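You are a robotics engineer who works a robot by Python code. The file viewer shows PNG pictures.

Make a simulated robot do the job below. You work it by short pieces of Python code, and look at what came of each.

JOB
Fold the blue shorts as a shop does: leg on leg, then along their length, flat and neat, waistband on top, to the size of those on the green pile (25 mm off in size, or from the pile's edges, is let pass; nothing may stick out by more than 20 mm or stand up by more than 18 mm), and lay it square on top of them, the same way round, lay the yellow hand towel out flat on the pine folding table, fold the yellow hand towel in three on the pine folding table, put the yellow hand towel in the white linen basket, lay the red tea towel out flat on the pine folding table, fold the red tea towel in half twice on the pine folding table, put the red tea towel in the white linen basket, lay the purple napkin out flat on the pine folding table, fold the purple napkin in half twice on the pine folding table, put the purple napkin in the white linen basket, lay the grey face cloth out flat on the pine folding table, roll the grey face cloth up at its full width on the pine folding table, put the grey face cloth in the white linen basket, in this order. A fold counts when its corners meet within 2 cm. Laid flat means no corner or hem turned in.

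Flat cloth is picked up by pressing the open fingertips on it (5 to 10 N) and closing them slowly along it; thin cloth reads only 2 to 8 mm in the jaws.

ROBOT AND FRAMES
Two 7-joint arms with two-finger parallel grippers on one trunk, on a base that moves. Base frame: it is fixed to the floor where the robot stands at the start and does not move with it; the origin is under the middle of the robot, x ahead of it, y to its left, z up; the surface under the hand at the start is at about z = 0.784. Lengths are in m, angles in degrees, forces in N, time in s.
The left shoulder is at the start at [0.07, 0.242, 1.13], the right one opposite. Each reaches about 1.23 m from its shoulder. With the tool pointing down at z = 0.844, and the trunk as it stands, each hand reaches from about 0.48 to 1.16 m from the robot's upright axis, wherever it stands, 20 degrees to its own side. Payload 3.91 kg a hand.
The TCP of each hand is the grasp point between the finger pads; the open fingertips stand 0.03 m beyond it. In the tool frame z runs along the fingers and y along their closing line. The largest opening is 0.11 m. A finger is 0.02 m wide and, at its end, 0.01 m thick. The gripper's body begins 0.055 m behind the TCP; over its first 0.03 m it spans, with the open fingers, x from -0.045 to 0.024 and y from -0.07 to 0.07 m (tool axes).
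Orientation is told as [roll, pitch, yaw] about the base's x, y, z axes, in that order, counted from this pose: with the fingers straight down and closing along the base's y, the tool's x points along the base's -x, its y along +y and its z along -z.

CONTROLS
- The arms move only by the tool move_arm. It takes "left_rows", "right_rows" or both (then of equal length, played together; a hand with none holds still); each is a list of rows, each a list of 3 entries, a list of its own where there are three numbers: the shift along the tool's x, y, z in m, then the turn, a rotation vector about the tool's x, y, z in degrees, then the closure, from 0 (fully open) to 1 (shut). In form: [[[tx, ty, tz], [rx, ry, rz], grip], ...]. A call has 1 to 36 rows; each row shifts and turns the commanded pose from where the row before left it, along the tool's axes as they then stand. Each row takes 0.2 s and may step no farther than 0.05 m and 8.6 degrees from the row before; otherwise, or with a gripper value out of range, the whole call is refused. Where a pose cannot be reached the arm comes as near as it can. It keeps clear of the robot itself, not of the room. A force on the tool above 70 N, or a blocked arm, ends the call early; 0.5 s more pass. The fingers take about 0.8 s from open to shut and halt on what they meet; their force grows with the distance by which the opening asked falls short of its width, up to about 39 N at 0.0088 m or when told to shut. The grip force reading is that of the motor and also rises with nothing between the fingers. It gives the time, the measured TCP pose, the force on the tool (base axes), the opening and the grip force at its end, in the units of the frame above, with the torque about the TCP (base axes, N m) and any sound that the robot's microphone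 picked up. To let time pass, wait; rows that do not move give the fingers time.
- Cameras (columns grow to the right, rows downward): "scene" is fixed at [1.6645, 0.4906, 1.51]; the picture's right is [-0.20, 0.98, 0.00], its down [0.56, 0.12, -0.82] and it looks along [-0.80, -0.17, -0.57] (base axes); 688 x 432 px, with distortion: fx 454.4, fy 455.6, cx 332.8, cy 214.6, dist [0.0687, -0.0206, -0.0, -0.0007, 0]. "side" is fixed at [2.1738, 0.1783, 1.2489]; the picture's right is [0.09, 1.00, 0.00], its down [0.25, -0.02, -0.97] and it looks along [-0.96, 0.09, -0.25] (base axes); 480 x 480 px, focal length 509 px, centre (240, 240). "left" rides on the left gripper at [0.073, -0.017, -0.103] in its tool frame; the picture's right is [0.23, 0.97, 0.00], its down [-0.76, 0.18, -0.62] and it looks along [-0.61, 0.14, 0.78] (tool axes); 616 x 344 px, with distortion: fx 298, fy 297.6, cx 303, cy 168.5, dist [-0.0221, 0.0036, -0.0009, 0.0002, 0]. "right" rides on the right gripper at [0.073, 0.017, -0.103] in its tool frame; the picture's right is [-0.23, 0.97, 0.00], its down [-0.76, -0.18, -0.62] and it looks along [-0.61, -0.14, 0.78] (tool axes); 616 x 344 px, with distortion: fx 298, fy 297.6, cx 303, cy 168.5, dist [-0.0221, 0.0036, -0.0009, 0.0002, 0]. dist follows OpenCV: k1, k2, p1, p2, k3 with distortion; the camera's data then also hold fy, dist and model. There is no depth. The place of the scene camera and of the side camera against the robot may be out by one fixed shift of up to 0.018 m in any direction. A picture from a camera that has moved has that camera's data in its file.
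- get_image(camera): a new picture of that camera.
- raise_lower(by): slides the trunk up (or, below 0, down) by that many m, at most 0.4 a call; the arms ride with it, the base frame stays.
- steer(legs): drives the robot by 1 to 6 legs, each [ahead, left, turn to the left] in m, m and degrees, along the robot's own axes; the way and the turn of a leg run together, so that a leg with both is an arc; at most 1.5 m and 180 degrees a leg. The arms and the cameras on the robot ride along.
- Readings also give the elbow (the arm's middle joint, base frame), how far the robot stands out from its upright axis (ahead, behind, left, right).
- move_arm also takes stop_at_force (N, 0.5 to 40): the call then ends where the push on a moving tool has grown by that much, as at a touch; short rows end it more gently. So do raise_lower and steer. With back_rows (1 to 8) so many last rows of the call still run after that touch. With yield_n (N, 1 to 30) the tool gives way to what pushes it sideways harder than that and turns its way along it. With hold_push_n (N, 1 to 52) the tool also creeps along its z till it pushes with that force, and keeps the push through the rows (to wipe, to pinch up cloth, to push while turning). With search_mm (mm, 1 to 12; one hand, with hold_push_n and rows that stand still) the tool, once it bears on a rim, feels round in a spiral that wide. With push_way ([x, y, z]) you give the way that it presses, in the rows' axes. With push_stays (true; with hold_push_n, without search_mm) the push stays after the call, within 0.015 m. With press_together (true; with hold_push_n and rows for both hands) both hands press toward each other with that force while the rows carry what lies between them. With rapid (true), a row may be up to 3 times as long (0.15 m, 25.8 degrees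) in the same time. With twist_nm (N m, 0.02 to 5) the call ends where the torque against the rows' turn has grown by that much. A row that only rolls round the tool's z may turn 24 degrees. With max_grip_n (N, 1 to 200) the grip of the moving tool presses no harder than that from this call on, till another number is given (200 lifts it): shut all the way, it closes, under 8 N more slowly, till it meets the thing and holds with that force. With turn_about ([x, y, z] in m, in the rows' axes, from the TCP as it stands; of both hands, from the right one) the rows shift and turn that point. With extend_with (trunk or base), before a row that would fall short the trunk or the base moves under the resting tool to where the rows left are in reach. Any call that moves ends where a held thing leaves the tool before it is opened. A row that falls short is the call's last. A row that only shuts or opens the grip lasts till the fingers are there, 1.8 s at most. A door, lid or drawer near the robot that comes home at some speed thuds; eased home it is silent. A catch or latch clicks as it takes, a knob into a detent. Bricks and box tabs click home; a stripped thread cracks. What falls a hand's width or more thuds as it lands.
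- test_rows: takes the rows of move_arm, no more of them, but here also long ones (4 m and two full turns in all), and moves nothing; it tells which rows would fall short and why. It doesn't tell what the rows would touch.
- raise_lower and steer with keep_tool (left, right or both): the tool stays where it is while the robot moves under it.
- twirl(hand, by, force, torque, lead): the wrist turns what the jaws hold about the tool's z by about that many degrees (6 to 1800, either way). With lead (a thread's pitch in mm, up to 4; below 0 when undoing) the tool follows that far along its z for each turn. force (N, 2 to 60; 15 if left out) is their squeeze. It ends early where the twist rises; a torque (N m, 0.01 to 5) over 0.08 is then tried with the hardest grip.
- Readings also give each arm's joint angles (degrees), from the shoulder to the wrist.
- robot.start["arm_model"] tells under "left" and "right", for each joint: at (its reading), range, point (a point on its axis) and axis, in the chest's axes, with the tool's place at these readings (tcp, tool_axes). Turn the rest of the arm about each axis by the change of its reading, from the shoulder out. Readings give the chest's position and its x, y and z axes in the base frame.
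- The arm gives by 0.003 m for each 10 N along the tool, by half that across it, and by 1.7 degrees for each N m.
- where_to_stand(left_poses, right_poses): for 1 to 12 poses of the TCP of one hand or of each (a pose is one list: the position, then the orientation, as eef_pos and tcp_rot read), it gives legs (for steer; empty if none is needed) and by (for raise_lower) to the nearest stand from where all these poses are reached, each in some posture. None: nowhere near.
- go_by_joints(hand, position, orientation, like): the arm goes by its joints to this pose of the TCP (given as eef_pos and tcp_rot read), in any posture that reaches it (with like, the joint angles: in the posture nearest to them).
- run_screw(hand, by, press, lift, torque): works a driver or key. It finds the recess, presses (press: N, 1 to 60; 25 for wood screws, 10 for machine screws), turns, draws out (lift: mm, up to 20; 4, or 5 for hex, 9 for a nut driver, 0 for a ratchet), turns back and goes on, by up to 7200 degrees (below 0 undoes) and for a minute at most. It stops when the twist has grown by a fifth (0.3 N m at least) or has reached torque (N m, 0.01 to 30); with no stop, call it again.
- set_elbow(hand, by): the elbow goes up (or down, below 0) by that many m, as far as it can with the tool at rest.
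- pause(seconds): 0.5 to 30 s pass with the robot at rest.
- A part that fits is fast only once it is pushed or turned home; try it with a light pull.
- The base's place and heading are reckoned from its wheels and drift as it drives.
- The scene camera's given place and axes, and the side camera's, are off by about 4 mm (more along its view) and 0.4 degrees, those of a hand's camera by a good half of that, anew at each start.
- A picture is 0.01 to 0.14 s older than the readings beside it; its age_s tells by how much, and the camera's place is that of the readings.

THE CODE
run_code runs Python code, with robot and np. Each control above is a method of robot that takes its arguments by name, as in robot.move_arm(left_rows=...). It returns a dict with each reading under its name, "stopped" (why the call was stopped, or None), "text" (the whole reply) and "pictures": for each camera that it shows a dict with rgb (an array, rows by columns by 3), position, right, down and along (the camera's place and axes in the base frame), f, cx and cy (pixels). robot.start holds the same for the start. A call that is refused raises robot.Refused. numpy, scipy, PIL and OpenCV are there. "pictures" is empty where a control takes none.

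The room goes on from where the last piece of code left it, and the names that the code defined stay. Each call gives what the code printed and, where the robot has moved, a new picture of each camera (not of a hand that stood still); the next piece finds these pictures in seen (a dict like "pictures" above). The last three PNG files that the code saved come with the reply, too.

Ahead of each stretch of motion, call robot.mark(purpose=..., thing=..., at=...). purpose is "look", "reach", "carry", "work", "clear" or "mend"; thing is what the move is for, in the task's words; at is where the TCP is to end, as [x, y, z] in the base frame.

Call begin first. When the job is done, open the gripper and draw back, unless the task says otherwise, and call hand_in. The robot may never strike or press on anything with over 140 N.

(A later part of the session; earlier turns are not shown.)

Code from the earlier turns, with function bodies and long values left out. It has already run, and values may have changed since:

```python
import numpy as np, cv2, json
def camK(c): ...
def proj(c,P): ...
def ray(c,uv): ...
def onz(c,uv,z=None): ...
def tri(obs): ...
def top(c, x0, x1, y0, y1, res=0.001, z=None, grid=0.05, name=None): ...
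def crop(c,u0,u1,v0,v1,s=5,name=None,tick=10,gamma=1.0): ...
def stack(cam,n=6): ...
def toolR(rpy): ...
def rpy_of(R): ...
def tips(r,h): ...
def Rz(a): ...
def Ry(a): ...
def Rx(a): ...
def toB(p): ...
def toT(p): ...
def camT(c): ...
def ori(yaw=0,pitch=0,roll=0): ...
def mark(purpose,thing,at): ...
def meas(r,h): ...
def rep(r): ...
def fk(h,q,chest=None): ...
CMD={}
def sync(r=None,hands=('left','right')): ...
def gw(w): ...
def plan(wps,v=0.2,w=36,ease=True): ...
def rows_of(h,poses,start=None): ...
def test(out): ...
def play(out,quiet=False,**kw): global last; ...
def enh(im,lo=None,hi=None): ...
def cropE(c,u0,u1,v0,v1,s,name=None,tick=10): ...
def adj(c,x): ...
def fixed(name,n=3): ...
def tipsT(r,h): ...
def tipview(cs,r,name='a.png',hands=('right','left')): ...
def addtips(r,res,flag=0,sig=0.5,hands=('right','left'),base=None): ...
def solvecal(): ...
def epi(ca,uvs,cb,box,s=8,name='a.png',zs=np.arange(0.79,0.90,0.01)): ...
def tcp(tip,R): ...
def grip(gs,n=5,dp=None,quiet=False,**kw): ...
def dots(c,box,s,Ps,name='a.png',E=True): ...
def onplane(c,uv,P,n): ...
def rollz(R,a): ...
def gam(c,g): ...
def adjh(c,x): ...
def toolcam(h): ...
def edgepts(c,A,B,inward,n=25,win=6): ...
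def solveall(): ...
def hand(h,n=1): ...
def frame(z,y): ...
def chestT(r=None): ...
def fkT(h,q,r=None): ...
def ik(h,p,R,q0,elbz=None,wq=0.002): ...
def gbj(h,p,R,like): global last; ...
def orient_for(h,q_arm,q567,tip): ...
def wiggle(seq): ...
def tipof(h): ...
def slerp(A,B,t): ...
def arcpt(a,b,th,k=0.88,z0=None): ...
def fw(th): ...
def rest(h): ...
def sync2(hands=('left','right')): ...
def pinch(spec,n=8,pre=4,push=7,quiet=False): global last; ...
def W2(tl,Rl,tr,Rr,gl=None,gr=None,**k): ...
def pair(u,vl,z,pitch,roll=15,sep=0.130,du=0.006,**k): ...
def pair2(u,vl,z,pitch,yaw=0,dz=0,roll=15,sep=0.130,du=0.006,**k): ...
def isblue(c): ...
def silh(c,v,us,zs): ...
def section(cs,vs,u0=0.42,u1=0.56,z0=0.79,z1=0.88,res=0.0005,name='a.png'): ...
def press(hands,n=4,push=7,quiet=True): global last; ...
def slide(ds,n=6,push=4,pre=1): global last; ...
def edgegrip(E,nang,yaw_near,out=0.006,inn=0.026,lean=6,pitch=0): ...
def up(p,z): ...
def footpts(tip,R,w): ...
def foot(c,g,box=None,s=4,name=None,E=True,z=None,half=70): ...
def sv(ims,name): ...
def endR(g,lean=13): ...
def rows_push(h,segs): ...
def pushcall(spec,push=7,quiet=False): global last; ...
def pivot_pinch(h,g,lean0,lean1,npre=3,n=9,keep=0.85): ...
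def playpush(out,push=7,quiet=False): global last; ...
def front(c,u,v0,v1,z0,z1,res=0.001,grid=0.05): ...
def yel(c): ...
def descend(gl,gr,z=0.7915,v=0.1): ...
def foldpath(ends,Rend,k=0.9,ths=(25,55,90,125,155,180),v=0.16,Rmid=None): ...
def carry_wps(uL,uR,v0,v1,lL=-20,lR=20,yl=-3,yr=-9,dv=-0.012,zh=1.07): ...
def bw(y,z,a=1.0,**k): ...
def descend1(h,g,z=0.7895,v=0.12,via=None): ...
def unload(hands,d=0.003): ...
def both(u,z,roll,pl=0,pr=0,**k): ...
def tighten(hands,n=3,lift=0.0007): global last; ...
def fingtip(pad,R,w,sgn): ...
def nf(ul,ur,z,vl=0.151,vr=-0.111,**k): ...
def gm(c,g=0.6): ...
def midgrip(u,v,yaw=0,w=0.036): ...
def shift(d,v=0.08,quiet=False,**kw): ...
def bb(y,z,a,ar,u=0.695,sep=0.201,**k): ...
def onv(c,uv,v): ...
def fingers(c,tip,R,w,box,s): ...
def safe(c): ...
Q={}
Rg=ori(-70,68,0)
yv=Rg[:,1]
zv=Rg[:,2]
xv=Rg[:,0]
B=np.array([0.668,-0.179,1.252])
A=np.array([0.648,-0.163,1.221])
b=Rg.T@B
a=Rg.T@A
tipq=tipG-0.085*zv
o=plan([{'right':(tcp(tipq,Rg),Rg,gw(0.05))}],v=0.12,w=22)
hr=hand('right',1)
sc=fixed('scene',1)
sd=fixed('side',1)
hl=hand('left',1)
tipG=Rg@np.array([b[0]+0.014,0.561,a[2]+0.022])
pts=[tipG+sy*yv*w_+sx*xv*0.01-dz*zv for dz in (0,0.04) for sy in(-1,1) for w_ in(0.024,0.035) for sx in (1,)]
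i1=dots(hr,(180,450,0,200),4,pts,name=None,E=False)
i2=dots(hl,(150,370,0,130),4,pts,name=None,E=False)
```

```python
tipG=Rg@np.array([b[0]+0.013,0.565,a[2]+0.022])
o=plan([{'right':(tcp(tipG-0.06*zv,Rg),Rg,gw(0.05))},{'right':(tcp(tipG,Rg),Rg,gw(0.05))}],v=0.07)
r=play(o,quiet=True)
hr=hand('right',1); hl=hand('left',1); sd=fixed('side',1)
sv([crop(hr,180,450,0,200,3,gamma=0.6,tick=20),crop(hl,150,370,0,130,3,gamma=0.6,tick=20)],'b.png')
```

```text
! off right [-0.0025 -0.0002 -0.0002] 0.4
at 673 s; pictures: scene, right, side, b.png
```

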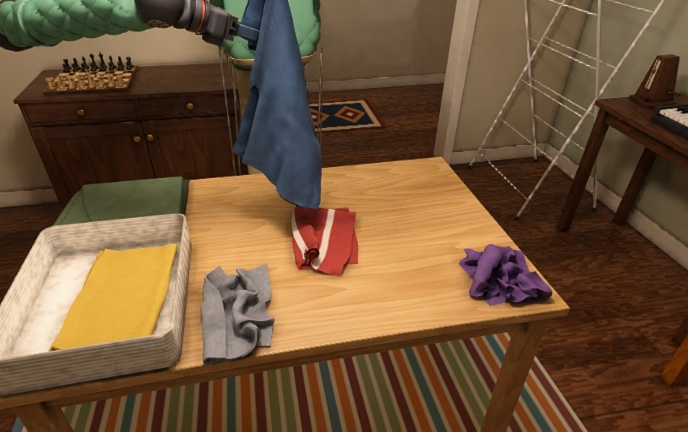

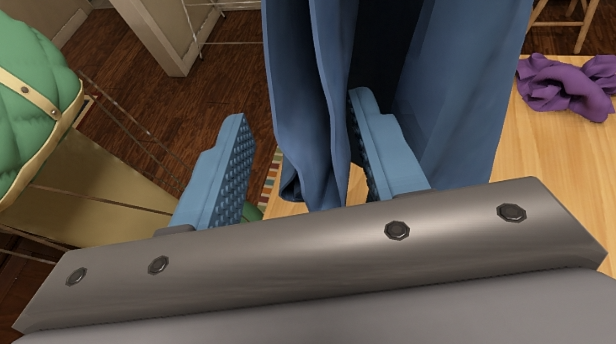

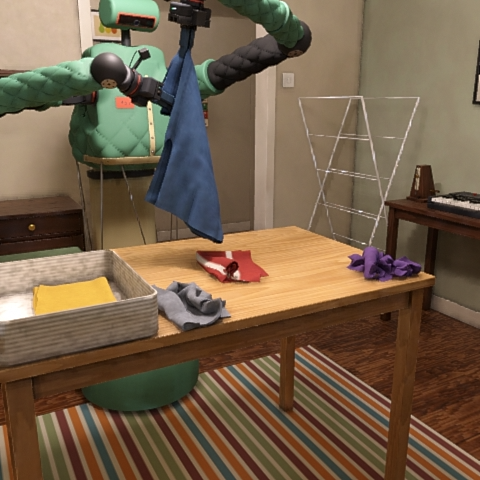

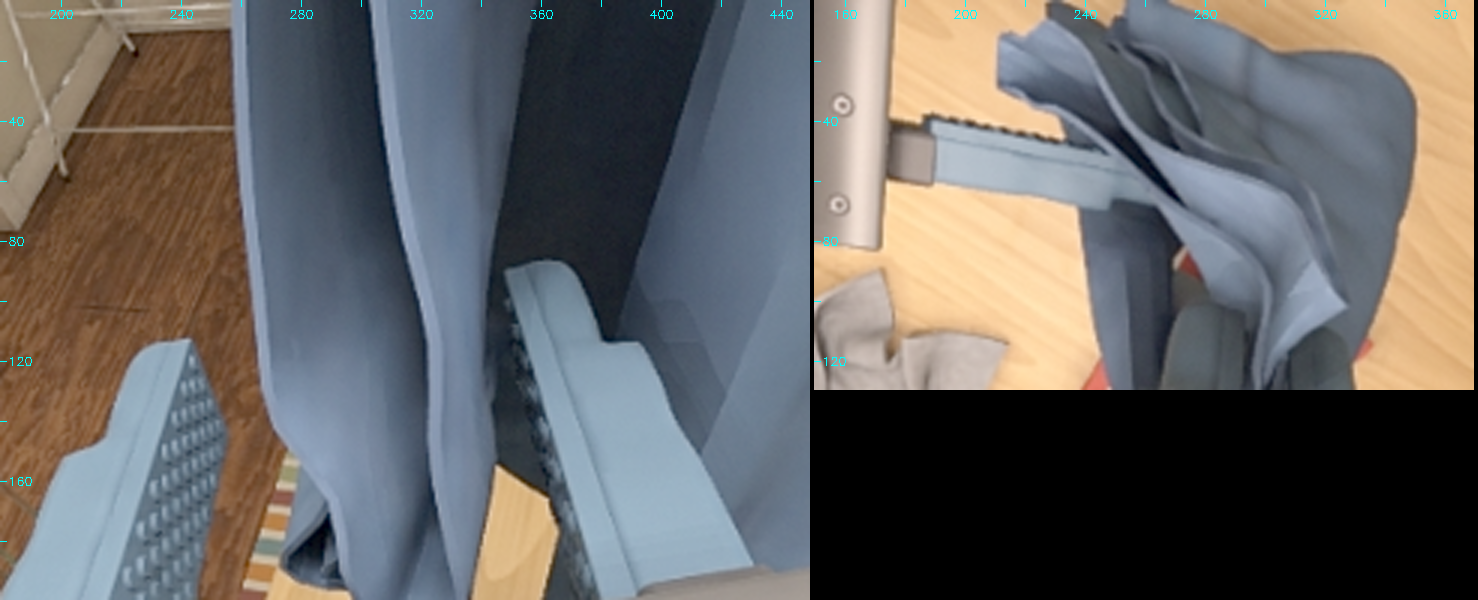

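```python
o=plan([{'right':(None,None,1.0),'n':6}]); r=play(o)
def HL(p,ro=0,y=90): return ori(y,p,ro)
def HR(p,ro=0): return ori(-90,p,ro)
vL=-0.135; vR=-0.258
def WP(u,z,pl,pr,ro,**k): return W2([u,vL,z],HL(pl,ro),[u,vR,z-0.012],HR(pr,-ro),1.0,1.0,**k)
w1=[W2([0.66,-0.10,1.37],ori(55,35,0),[0.635,-0.19,1.29],ori(-80,45,0),1.0,1.0),WP(0.60,1.35,55,22,0)]
w2=[WP(0.48,1.33,55,22,12),WP(0.40,1.29,55,22,22),WP(0.395,1.17,55,22,22)]
w3=[WP(0.55,1.10,52,20,10),WP(0.70,0.97,50,18,0),WP(0.79,0.86,45,15,0),WP(0.825,0.81,45,15,0)]
for w_ in (w1,w1+w2,w1+w2+w3):
    o=plan(w_,v=0.2); print(len(o['left']),test(o)[:700])
```

```text
t 675.0 stopped: None
L [ 0.6933 -0.0991  1.3981] ypr [20.1 14.9  0.5] F [-1.1 -0.  -3.7] w 0.0053 g 27.3 q [106, 24, -83, 91, 121, -103, 93] elb [0.54 0.36 1.46]
R [ 0.655  -0.1544  1.2549] ypr [-69.6  68.    0.2] F [-0.3  1.1  1. ] w 0.005 g 35.1 q [75, 50, -69, 109, -39, 62, -62] elb [ 0.42 -0.71  1.22]
chest [-0.021 -0.079  1.313]
  > right joints allow a turn about the tool's z of: [290.0, -130.0]
  > stops so far: 2
13 every row is in reach
21 every row is in reach
35 every row is in reach
at 676 s; pictures: scene, right, side
```

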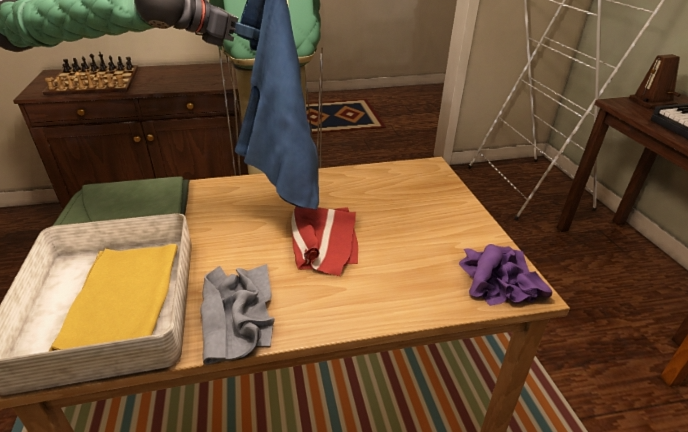

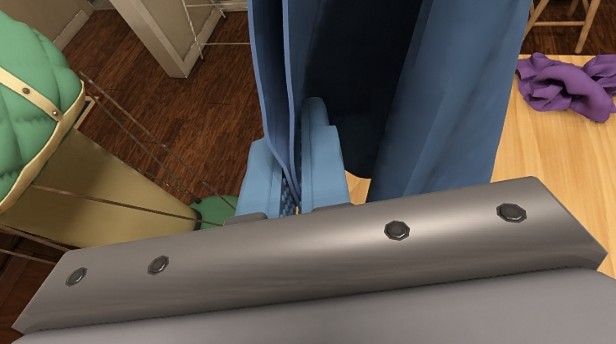

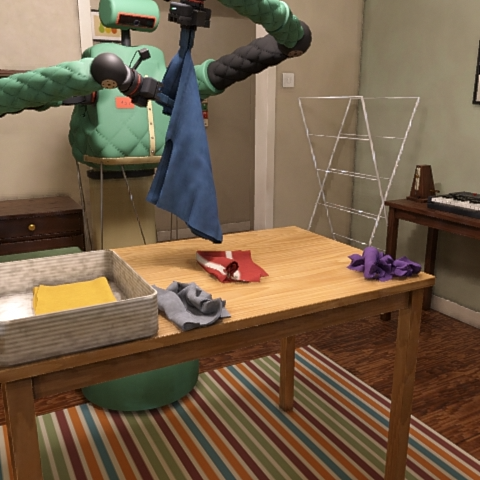

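```python
o=plan(w1,v=0.15,w=32)
d=[np.linalg.norm((o['left'][i][0]+0.03*o['left'][i][1][:,2])-(o['right'][i][0]+0.03*o['right'][i][1][:,2])) for i in range(len(o['left']))]; print(np.round(d,3))
mark('mend','blue shorts',tcp([0.60,vR,1.338],HR(22)))
r=play(o)
hr=hand('right',1); hl=hand('left',1); sd=fixed('side',1); sc=fixed('scene',1)
sv([cropE(sc,150,330,0,220,4),cropE(sd,80,230,10,270,4)],'a.png')
```

```text
[0.132 0.129 0.126 0.124 0.123 0.123 0.123 0.123 0.123 0.122 0.122 0.122
 0.123 0.124]
t 679.9 stopped: None
L [ 0.6015 -0.1116  1.3647] ypr [90.1 55.3  0.1] F [-0.2 -5.4  1.8] w 0.0053 g 26.4 q [102, 44, -85, 119, 121, -44, 160] elb [0.46 0.52 1.4 ]
R [ 0.6    -0.2684  1.3657] ypr [-90.   21.7  -0.1] F [ 0.1  6.5 -3.7] w 0.005 g 35.5 q [103, 57, -79, 118, -63, 86, -25] elb [ 0.37 -0.76  1.39]
chest [-0.022 -0.079  1.309]
  > left joints allow a turn about the tool's z of: [340.0, -40.0]
  > right joints allow a turn about the tool's z of: [220.0, -150.0]
  > stops so far: 2
  ! off left [ 0.0015 -0.0011 -0.0025] 0.3
at 682 s; pictures: scene, right, left, side, a.png
```

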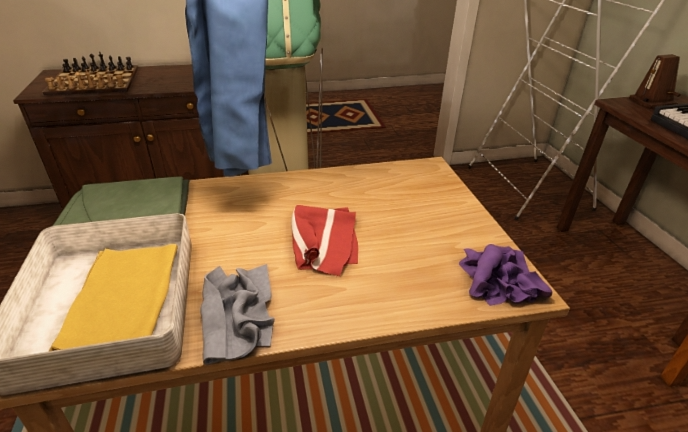

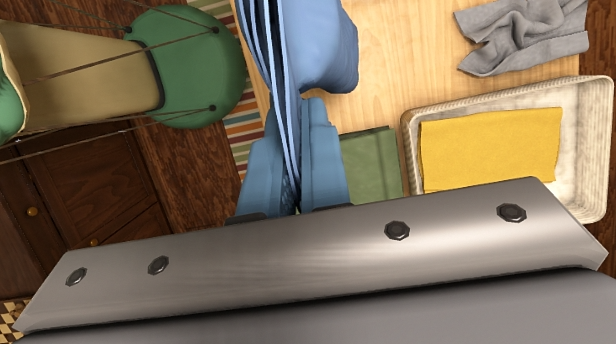

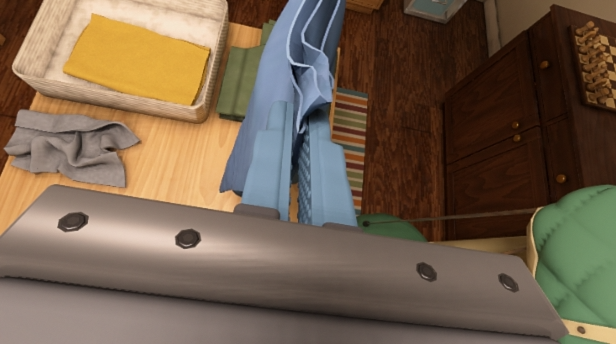

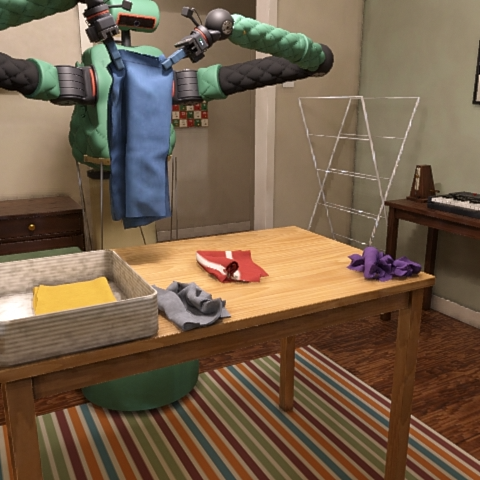

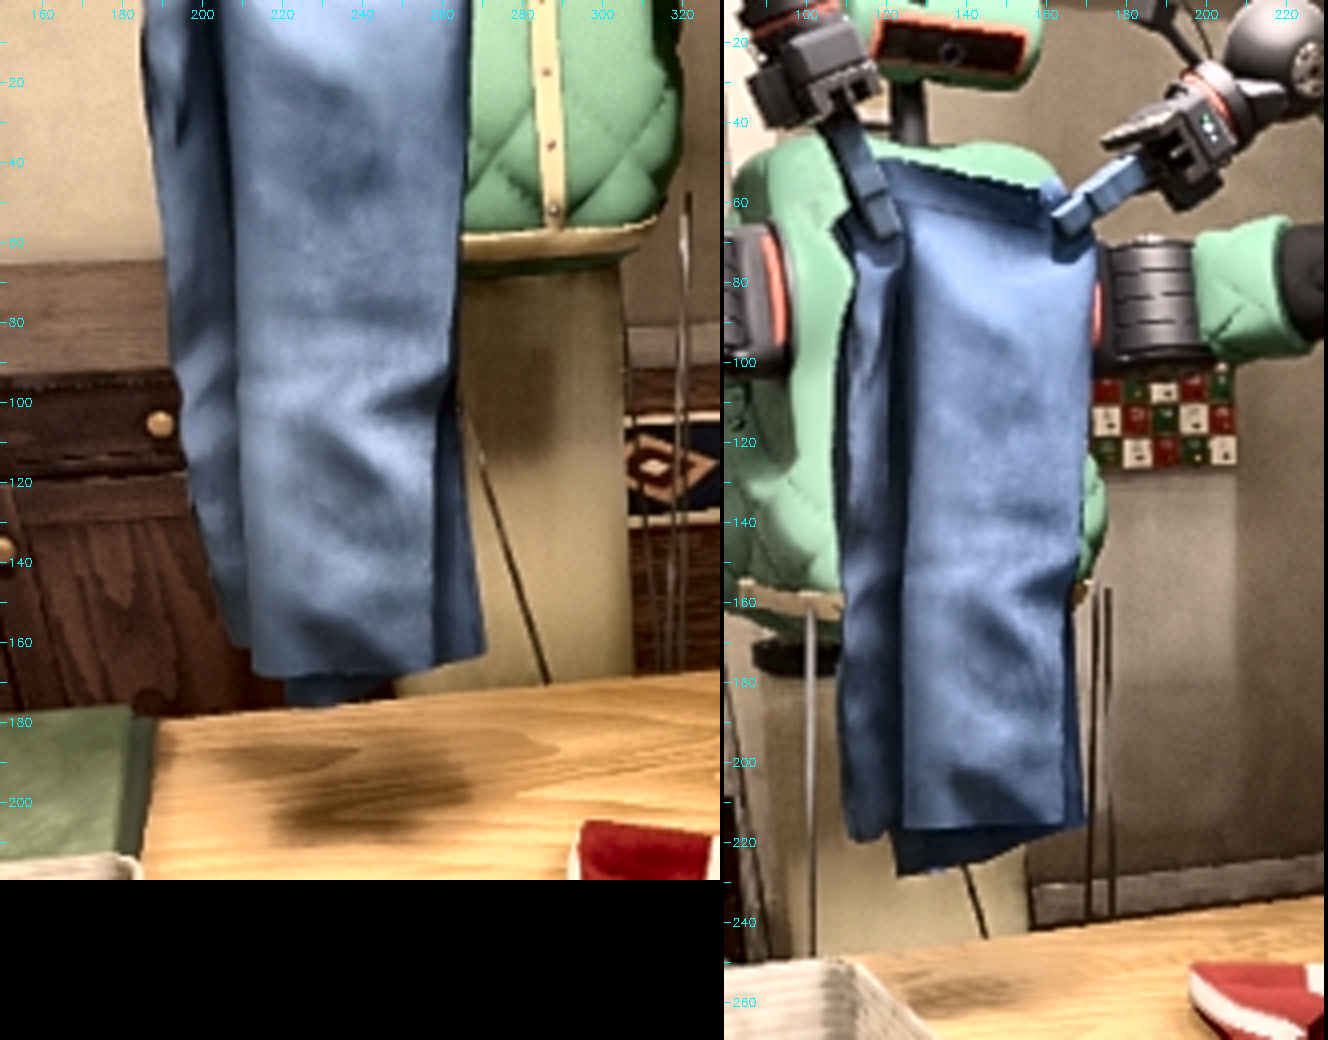

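```python
vL=-0.135; vR=-0.255
w2=[WP(0.48,1.335,55,22,12),WP(0.40,1.29,55,22,22),WP(0.395,1.15,55,22,22),WP(0.42,1.06,55,22,20)]
w3=[WP(0.56,0.99,52,20,10),WP(0.70,0.93,48,18,0)]
o=plan(w2+w3,v=0.17); print(len(o['left']),test(o)[:700])
mark('mend','blue shorts',tcp([0.70,vR,0.918],HR(18)))
r=play(o)
sd=fixed('side',1); sc=fixed('scene',1)
sv([cropE(sc,120,380,60,300,4)],'a.png')
```

```text
23 every row is in reach
t 688.6 stopped: None
L [ 0.703  -0.1106  0.9489] ypr [90.  47.9  0.4] F [-0.5 -2.1 -0.7] w 0.0053 g 26.9 q [78, 37, -100, 102, 107, -34, 138] elb [0.5  0.46 1.2 ]
R [ 0.7005 -0.263   0.9473] ypr [-89.8  17.9  -0.4] F [-1.   2.8 -1.5] w 0.005 g 35.3 q [78, 51, -95, 107, -91, 64, -36] elb [ 0.42 -0.71  1.23]
chest [-0.022 -0.079  1.311]
  > left joints allow a turn about the tool's z of: [310.0, -70.0]
  > right joints allow a turn about the tool's z of: [200.0, -130.0]
  > stops so far: 2
  ! off left [ 0.003   0.0021 -0.0012] 0.4
at 690 s; pictures: scene, right, left, side, a.png
```

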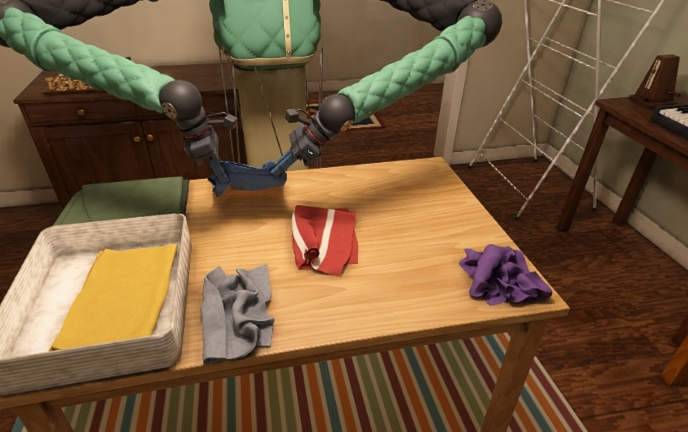

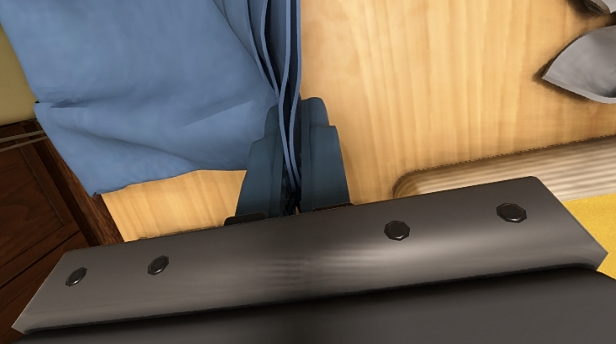

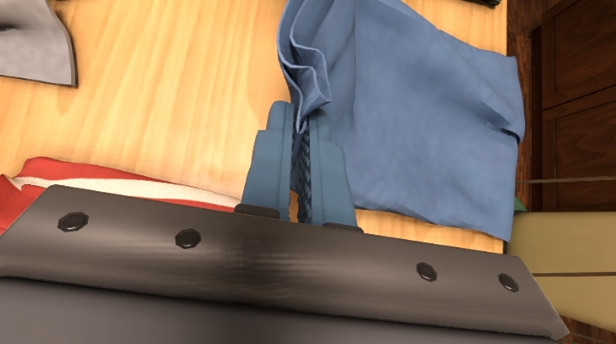

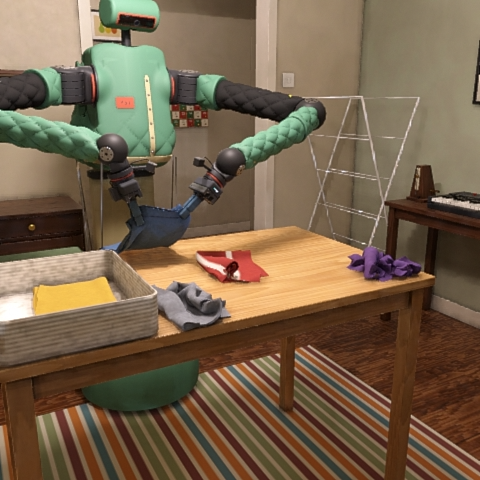

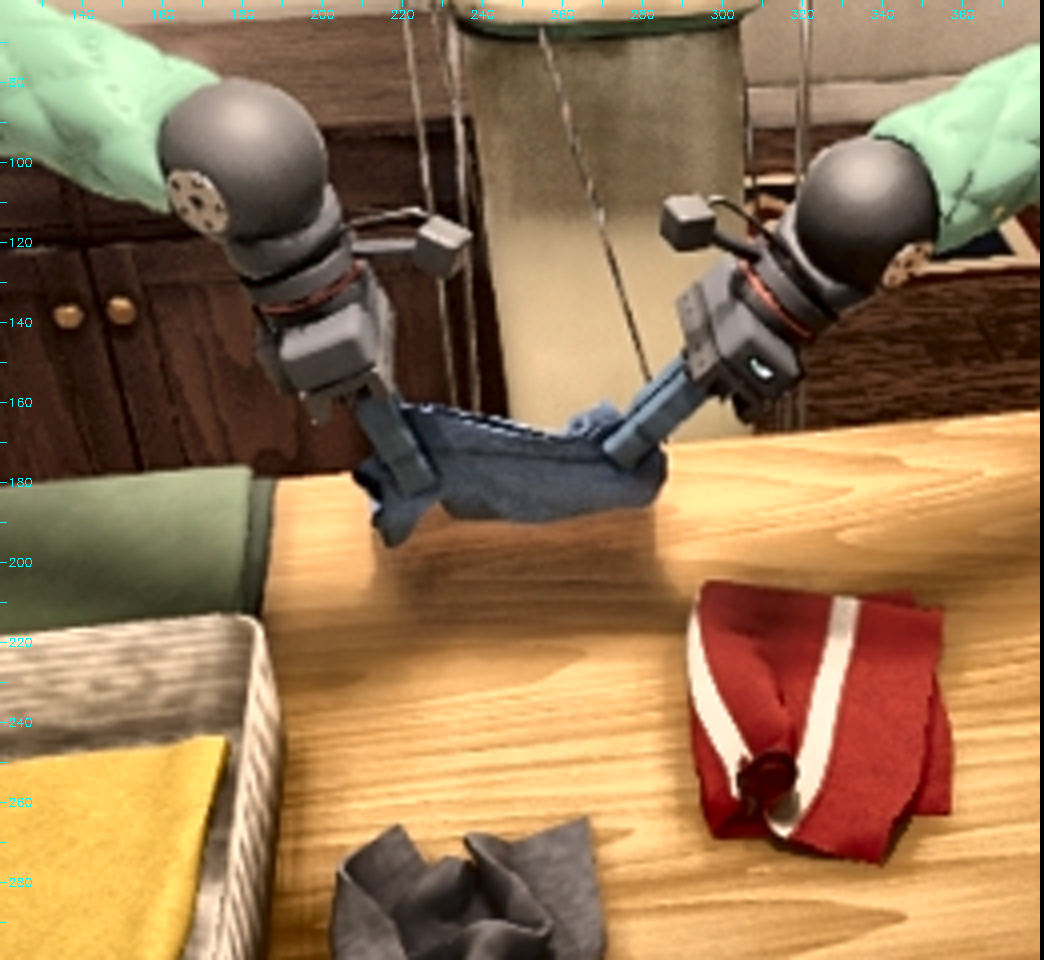

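```python
vL=-0.150; vR=-0.270
w=[WP(0.76,0.86,45,12,8),W2([0.79,vL,0.814],HL(40,15),[0.785,vR,0.802],HR(8,-15),1.0,1.0)]
o=plan(w,v=0.12); print(test(o)[:500])
mark('mend','blue shorts',tcp([0.785,vR,0.802],HR(8,-15)))
r=play(o)
w=[W2([0.805,vL,0.818],HL(40,15),[0.803,vR,0.806],HR(8,-15),gw(0.05),gw(0.05),n=4),
   W2([0.815,vL+0.01,0.86],HL(35,10),[0.815,vR,0.85],HR(8,-10),gw(0.06),gw(0.06)),
   W2([0.81,vL+0.05,0.94],HL(25,0),[0.80,vR-0.01,0.93],HR(3,0),gw(0.06),gw(0.05))]
o=plan(w,v=0.12); print(test(o)[:500])
mark('clear','blue shorts',tcp([0.80,vR-0.01,0.93],HR(3,0)))
r=play(o)
hr=hand('right',2); hl=hand('left',2); sd=fixed('side',2); sc=fixed('scene',3)
sv([enh(top(sc,0.42,0.92,-0.42,0.0,0.0006,z=0.79))],'a.png')
sv([crop(hl,0,616,0,344,1,gamma=0.8,tick=0),crop(hr,0,616,0,344,1,gamma=0.8,tick=0)],'b.png')
```

```text
every row is in reach
t 693.3 stopped: None
L [ 0.8003 -0.1284  0.8354] ypr [90.1 39.7 15.2] F [-1.1 -1.4  1. ] w 0.0054 g 26.9 q [71, 23, -96, 72, 120, -57, 117] elb [0.54 0.34 1.13]
R [ 0.7916 -0.2755  0.8317] ypr [-89.9   8.1 -14.9] F [-0.9  2.  -2.1] w 0.005 g 35.0 q [75, 37, -99, 80, -82, 76, -50] elb [ 0.49 -0.61  1.18]
chest [-0.02  -0.078  1.31 ]
  > left joints allow a turn about the tool's z of: [290.0, -70.0]
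  > right joints allow a turn about the tool's z of: [220.0, -120.0]
  > stops so far: 2
  ! off left [ 0.0025  0.003  -0.0008] 0.3
every row is in reach
t 697.0 stopped: None
L [ 0.8125 -0.0833  0.964 ] ypr [89.9 24.7  0.1] F [1.  0.  0.6] w 0.0598 g 0.1 q [88, 28, -106, 88, 105, -52, 143] elb [0.55 0.39 1.28]
R [ 0.7993 -0.2826  0.9595] ypr [-89.5   3.2  -0.3] F [ 0.1 -0.2 -0.4] w 0.0508 g 0.2 q [85, 42, -100, 94, -93, 75, -39] elb [ 0.48 -0.66  1.26]
chest [-0.02  -0.078  1.31 ]
  > left joints allow a turn about the tool's z of: [310.0, -30.0]
  > right joints allow a turn about the tool's z of: [210.0, -130.0]
  > stops so far: 2
  ! off left [ 0.0025  0.004  -0.0032] 0.3
at 697 s; pictures: scene, right, left, side, a.png, b.png
```

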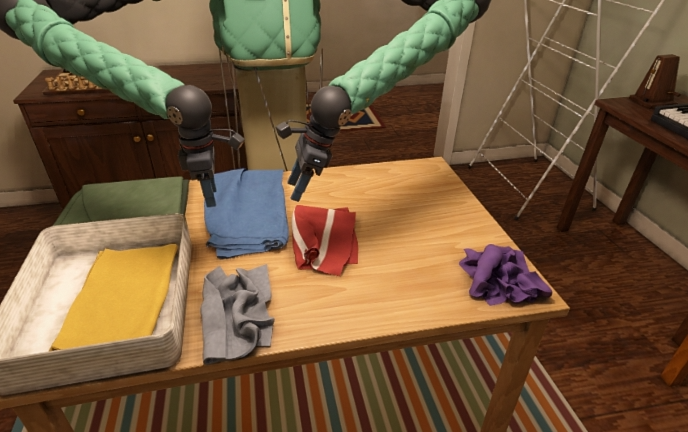

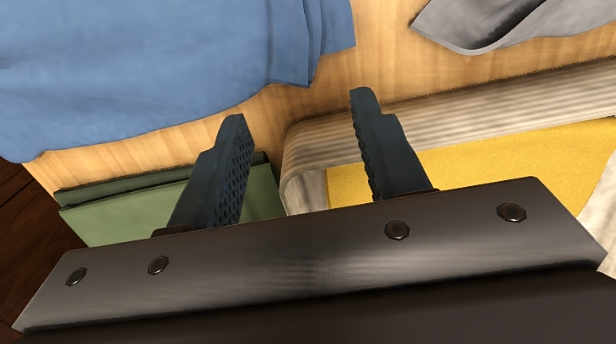

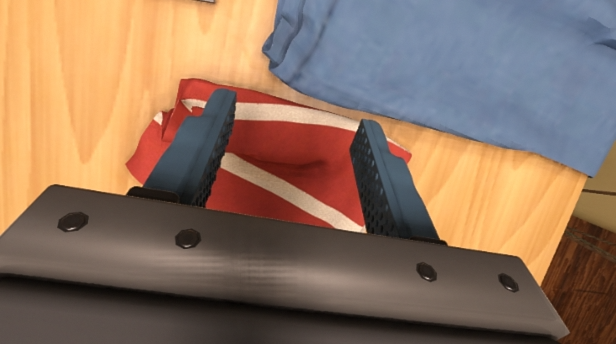

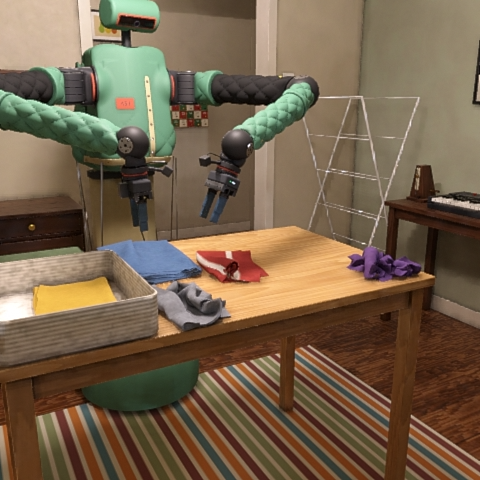

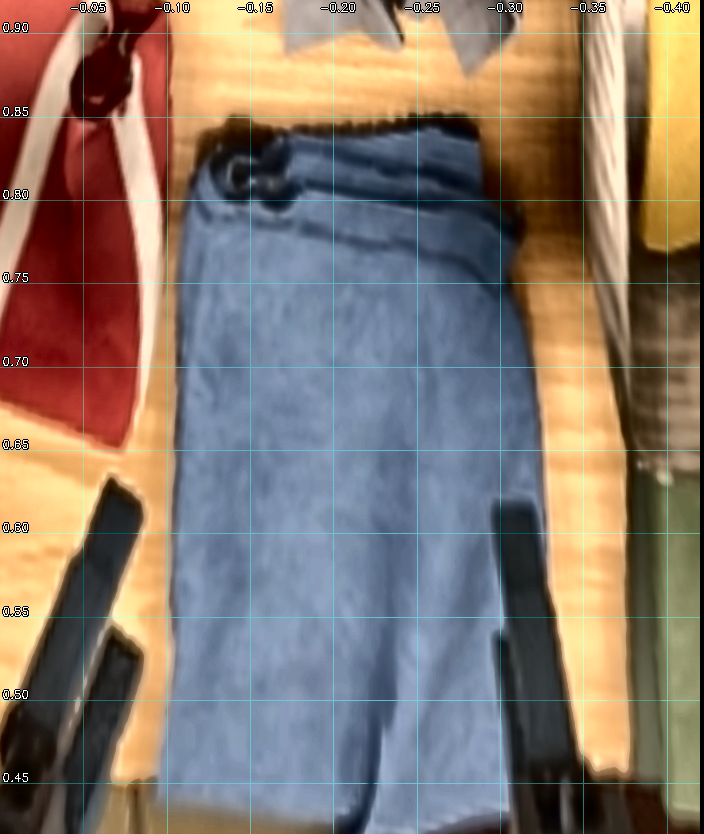

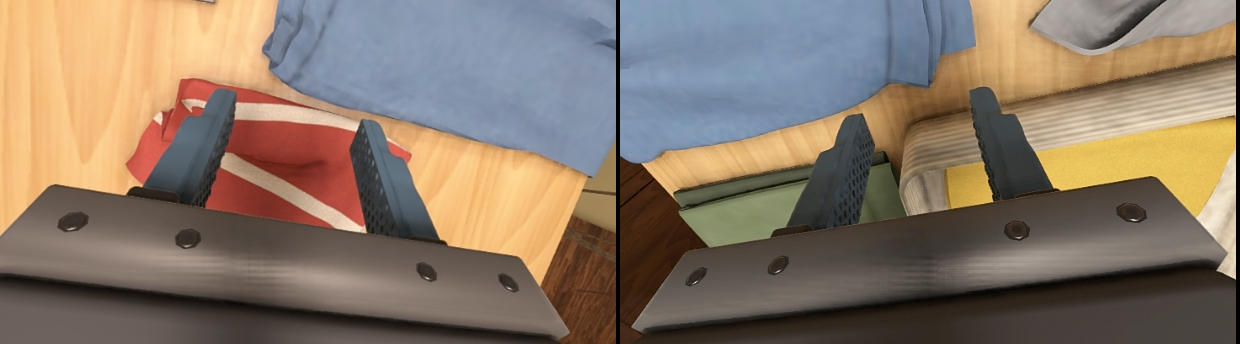

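```python
sv([enh(top(hr,0.66,0.90,-0.37,-0.17,0.0003,z=0.792,grid=0.02)),enh(top(hl,0.66,0.90,-0.24,-0.04,0.0003,z=0.792,grid=0.02))],'a.png')
sv([cropE(sc,195,300,215,270,10)],'b.png')
```

```text
at 697 s; pictures: a.png, b.png
```

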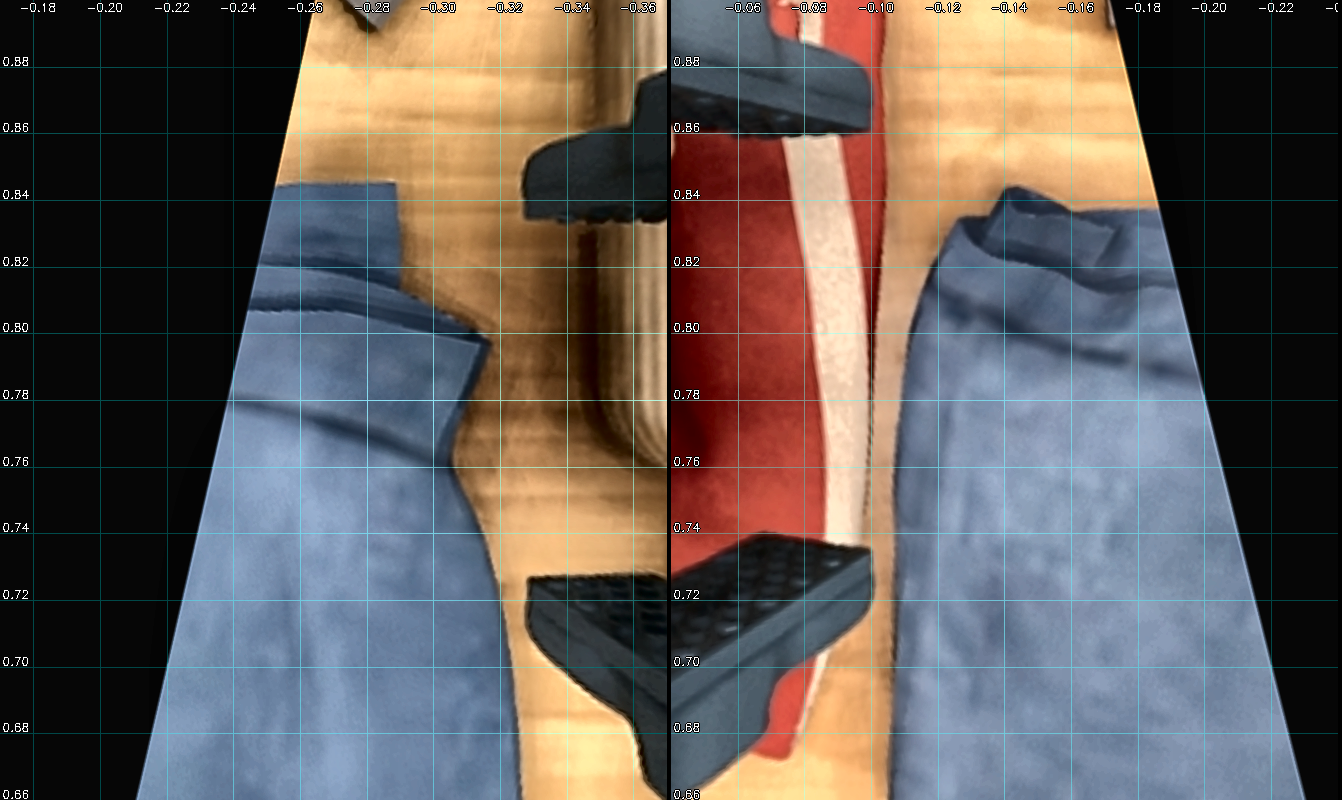

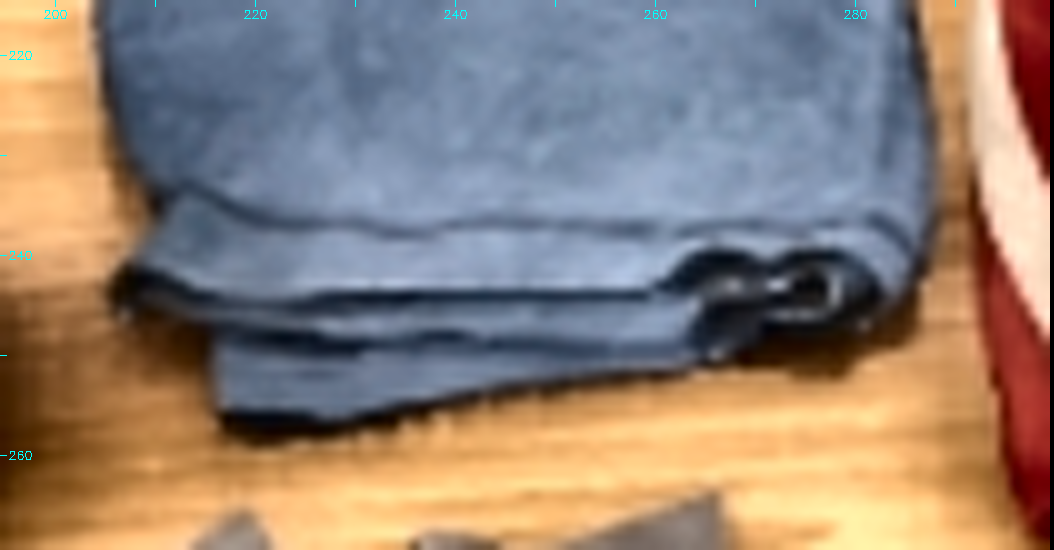

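```python
gR=edgegrip((0.8035,-0.297),-8,-90,out=0.008,inn=0.032,lean=0.5,pitch=-2)
print(gR)
RLh=ori(-90,-8,0)
wp=[{'left':(tcp([0.81,-0.03,0.96],ori(0,5,-8)),ori(0,5,-8),gw(0.055)),'right':(tcp(up(gR['tip'],0.87),gR['R']),gR['R'],gw(gR['w']))},
    {'left':(tcp([0.80,-0.02,0.95],RLh),RLh,gw(0.055)),'right':(tcp(up(gR['tip'],0.812),gR['R']),gR['R'],gw(gR['w']))}]
o=plan(wp,v=0.12,w=41); print(len(o['left']),test(o))
mark('mend','blue shorts',tcp(up(gR['tip'],0.79),gR['R']))
r=play(o)
hr=hand('right',1); hl=hand('left',1)
sv([crop(hr,180,450,0,200,3,gamma=0.7,tick=20),crop(hl,150,450,0,200,3,gamma=0.7,tick=20)],'b.png')
```

```text
{'tip': array([ 0.79161678, -0.29532992,  0.784     ]), 'R': array([[ 0.13908832,  0.99018798, -0.0134985 ],
       [ 0.98966482, -0.13946939, -0.03334404],
       [-0.0348995 , -0.00872122, -0.99935277]]), 'w': 0.04, 'n': array([ 0.99026807, -0.1391731 ,  0.        ]), 'yaw': -98, 'sg': -1, 'pitch': -2, 'lean': 0.5}
24 every row is in reach
t 702.2 stopped: None
L [ 0.8023 -0.0139  0.9789] ypr [-90.2  -7.5   0.1] F [ 0.2 -0.1  0.7] w 0.0557 g 0.0 q [88, 31, -103, 91, 92, -69, -31] elb [0.53 0.41 1.29]
R [ 0.7906 -0.2933  0.841 ] ypr [-97.6  -1.8  -0.5] F [-1.  -0.1  1. ] w 0.0398 g 0.0 q [78, 39, -103, 89, -100, 71, -30] elb [ 0.49 -0.63  1.21]
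chest [-0.02  -0.079  1.312]
  > left joints allow a turn about the tool's z of: [140.0, -200.0]
  > right joints allow a turn about the tool's z of: [200.0, -140.0]
  > stops so far: 2
  ! off left [ 0.0023  0.002  -0.0008] 0.5
at 702 s; pictures: scene, right, left, side, b.png
```

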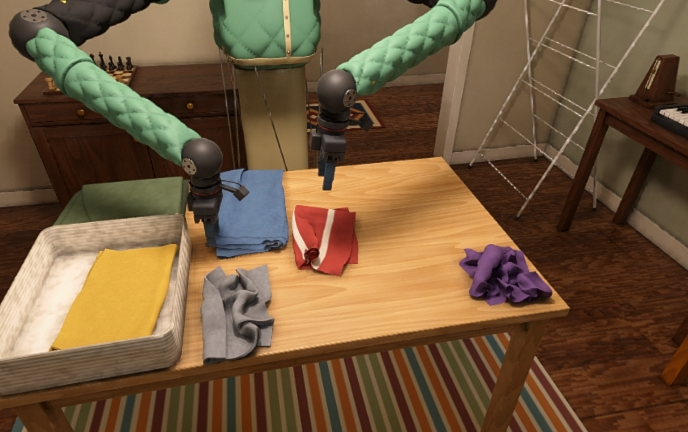

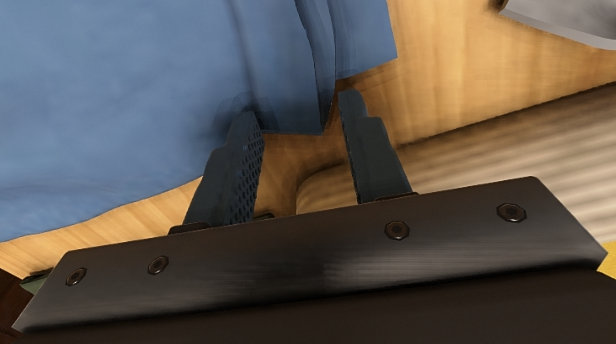

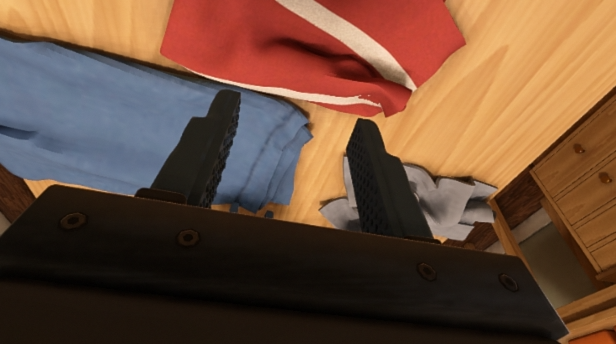

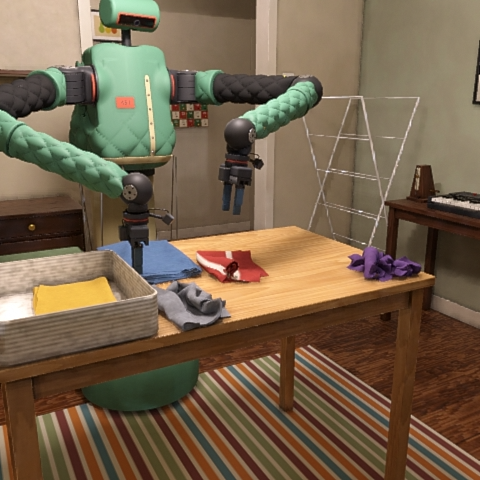

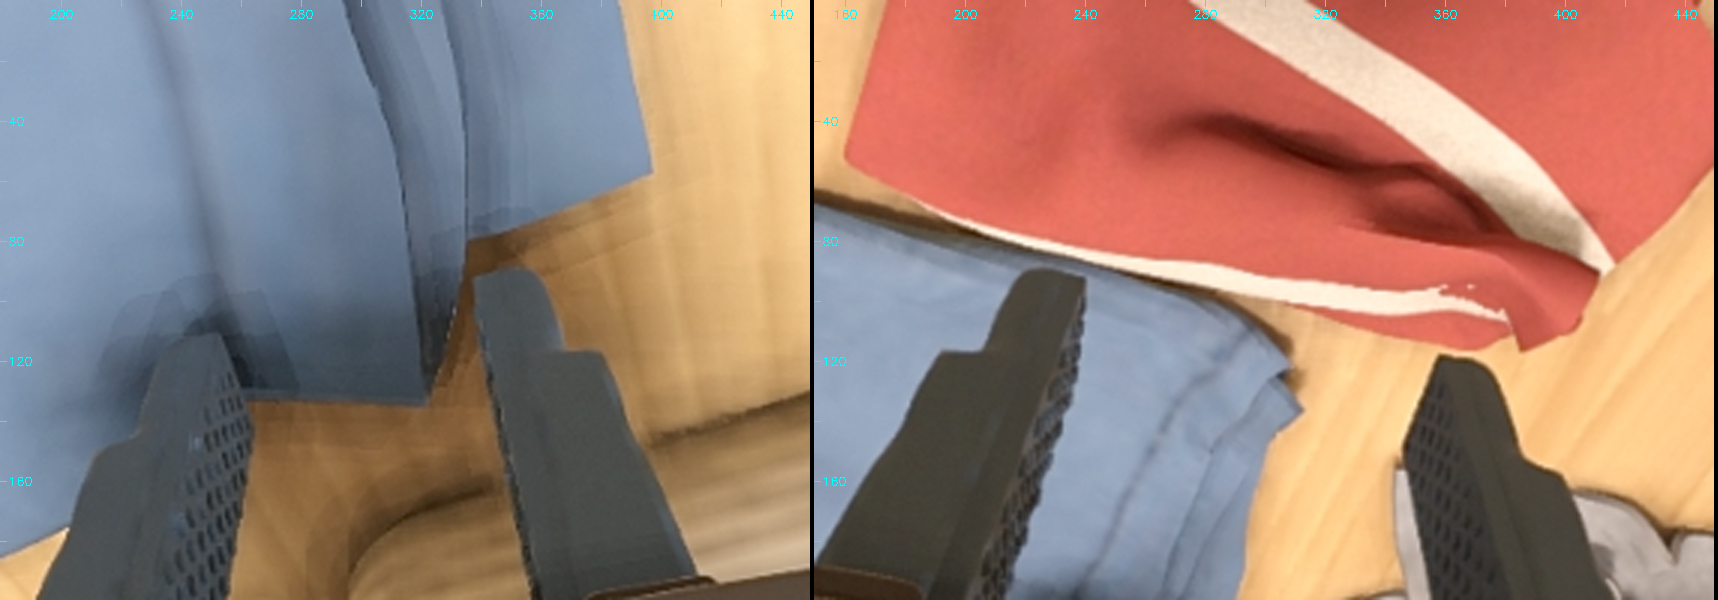

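```python
o=plan([{'right':(tcp(up(gR['tip']+np.array([0.001,0.002,0]),0.791),gR['R']),gR['R'],None)}],v=0.05); play(o,quiet=True)
L=pivot_pinch('right',gR,0.5,0.5,npre=2,n=8,keep=0.85)
r=playpush({'right':L},push=5)
if r['right_grasp_force']<20: tighten(['right'])
o=plan([{'right':(CMD['right'][0]+np.array([0.004,0.004,0.03]),None,1.0)}],v=0.06); r=play(o)
hr=hand('right',1); sc=fixed('scene',2)
sv([crop(hr,180,450,0,200,3,gamma=0.7,tick=20),cropE(sc,190,300,200,270,8)],'b.png')
```

```text
! off right [-0.0003  0.0029  0.0002] 0.5
t 706.5 stopped: None
L [ 0.8024 -0.0134  0.979 ] ypr [-89.8  -7.6  -0. ] F [-0.1  0.3 -0.5] w 0.0557 g 0.0 q [88, 31, -103, 91, 92, -69, -31] elb [0.54 0.41 1.28]
R [ 0.7768 -0.2881  0.8192] ypr [-97.9  -1.6  -0.7] F [ 1.2 -1.4  4.9] w 0.0075 g 32.5 q [76, 39, -104, 90, -101, 70, -28] elb [ 0.48 -0.64  1.2 ]
chest [-0.02  -0.079  1.312]
  > right joints allow a turn about the tool's z of: [200.0, -140.0]
  > stops so far: 2
right tip [ 0.7763 -0.2888  0.7892]
t 707.5 stopped: None
L [ 0.801  -0.0134  0.977 ] ypr [-89.8  -7.6  -0. ] F [ 0.8  0.1 -0.7] w 0.0557 g 0.0 q [88, 31, -103, 91, 92, -69, -31] elb [0.53 0.42 1.28]
R [ 0.7797 -0.2836  0.8481] ypr [-97.9  -1.6  -0.6] F [ 0.2  0.6 -0.4] w 0.0067 g 32.1 q [78, 40, -103, 91, -100, 72, -28] elb [ 0.49 -0.64  1.21]
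chest [-0.02  -0.079  1.312]
  > right joints allow a turn about the tool's z of: [200.0, -140.0]
  > stops so far: 2
at 708 s; pictures: scene, right, side, b.png
```

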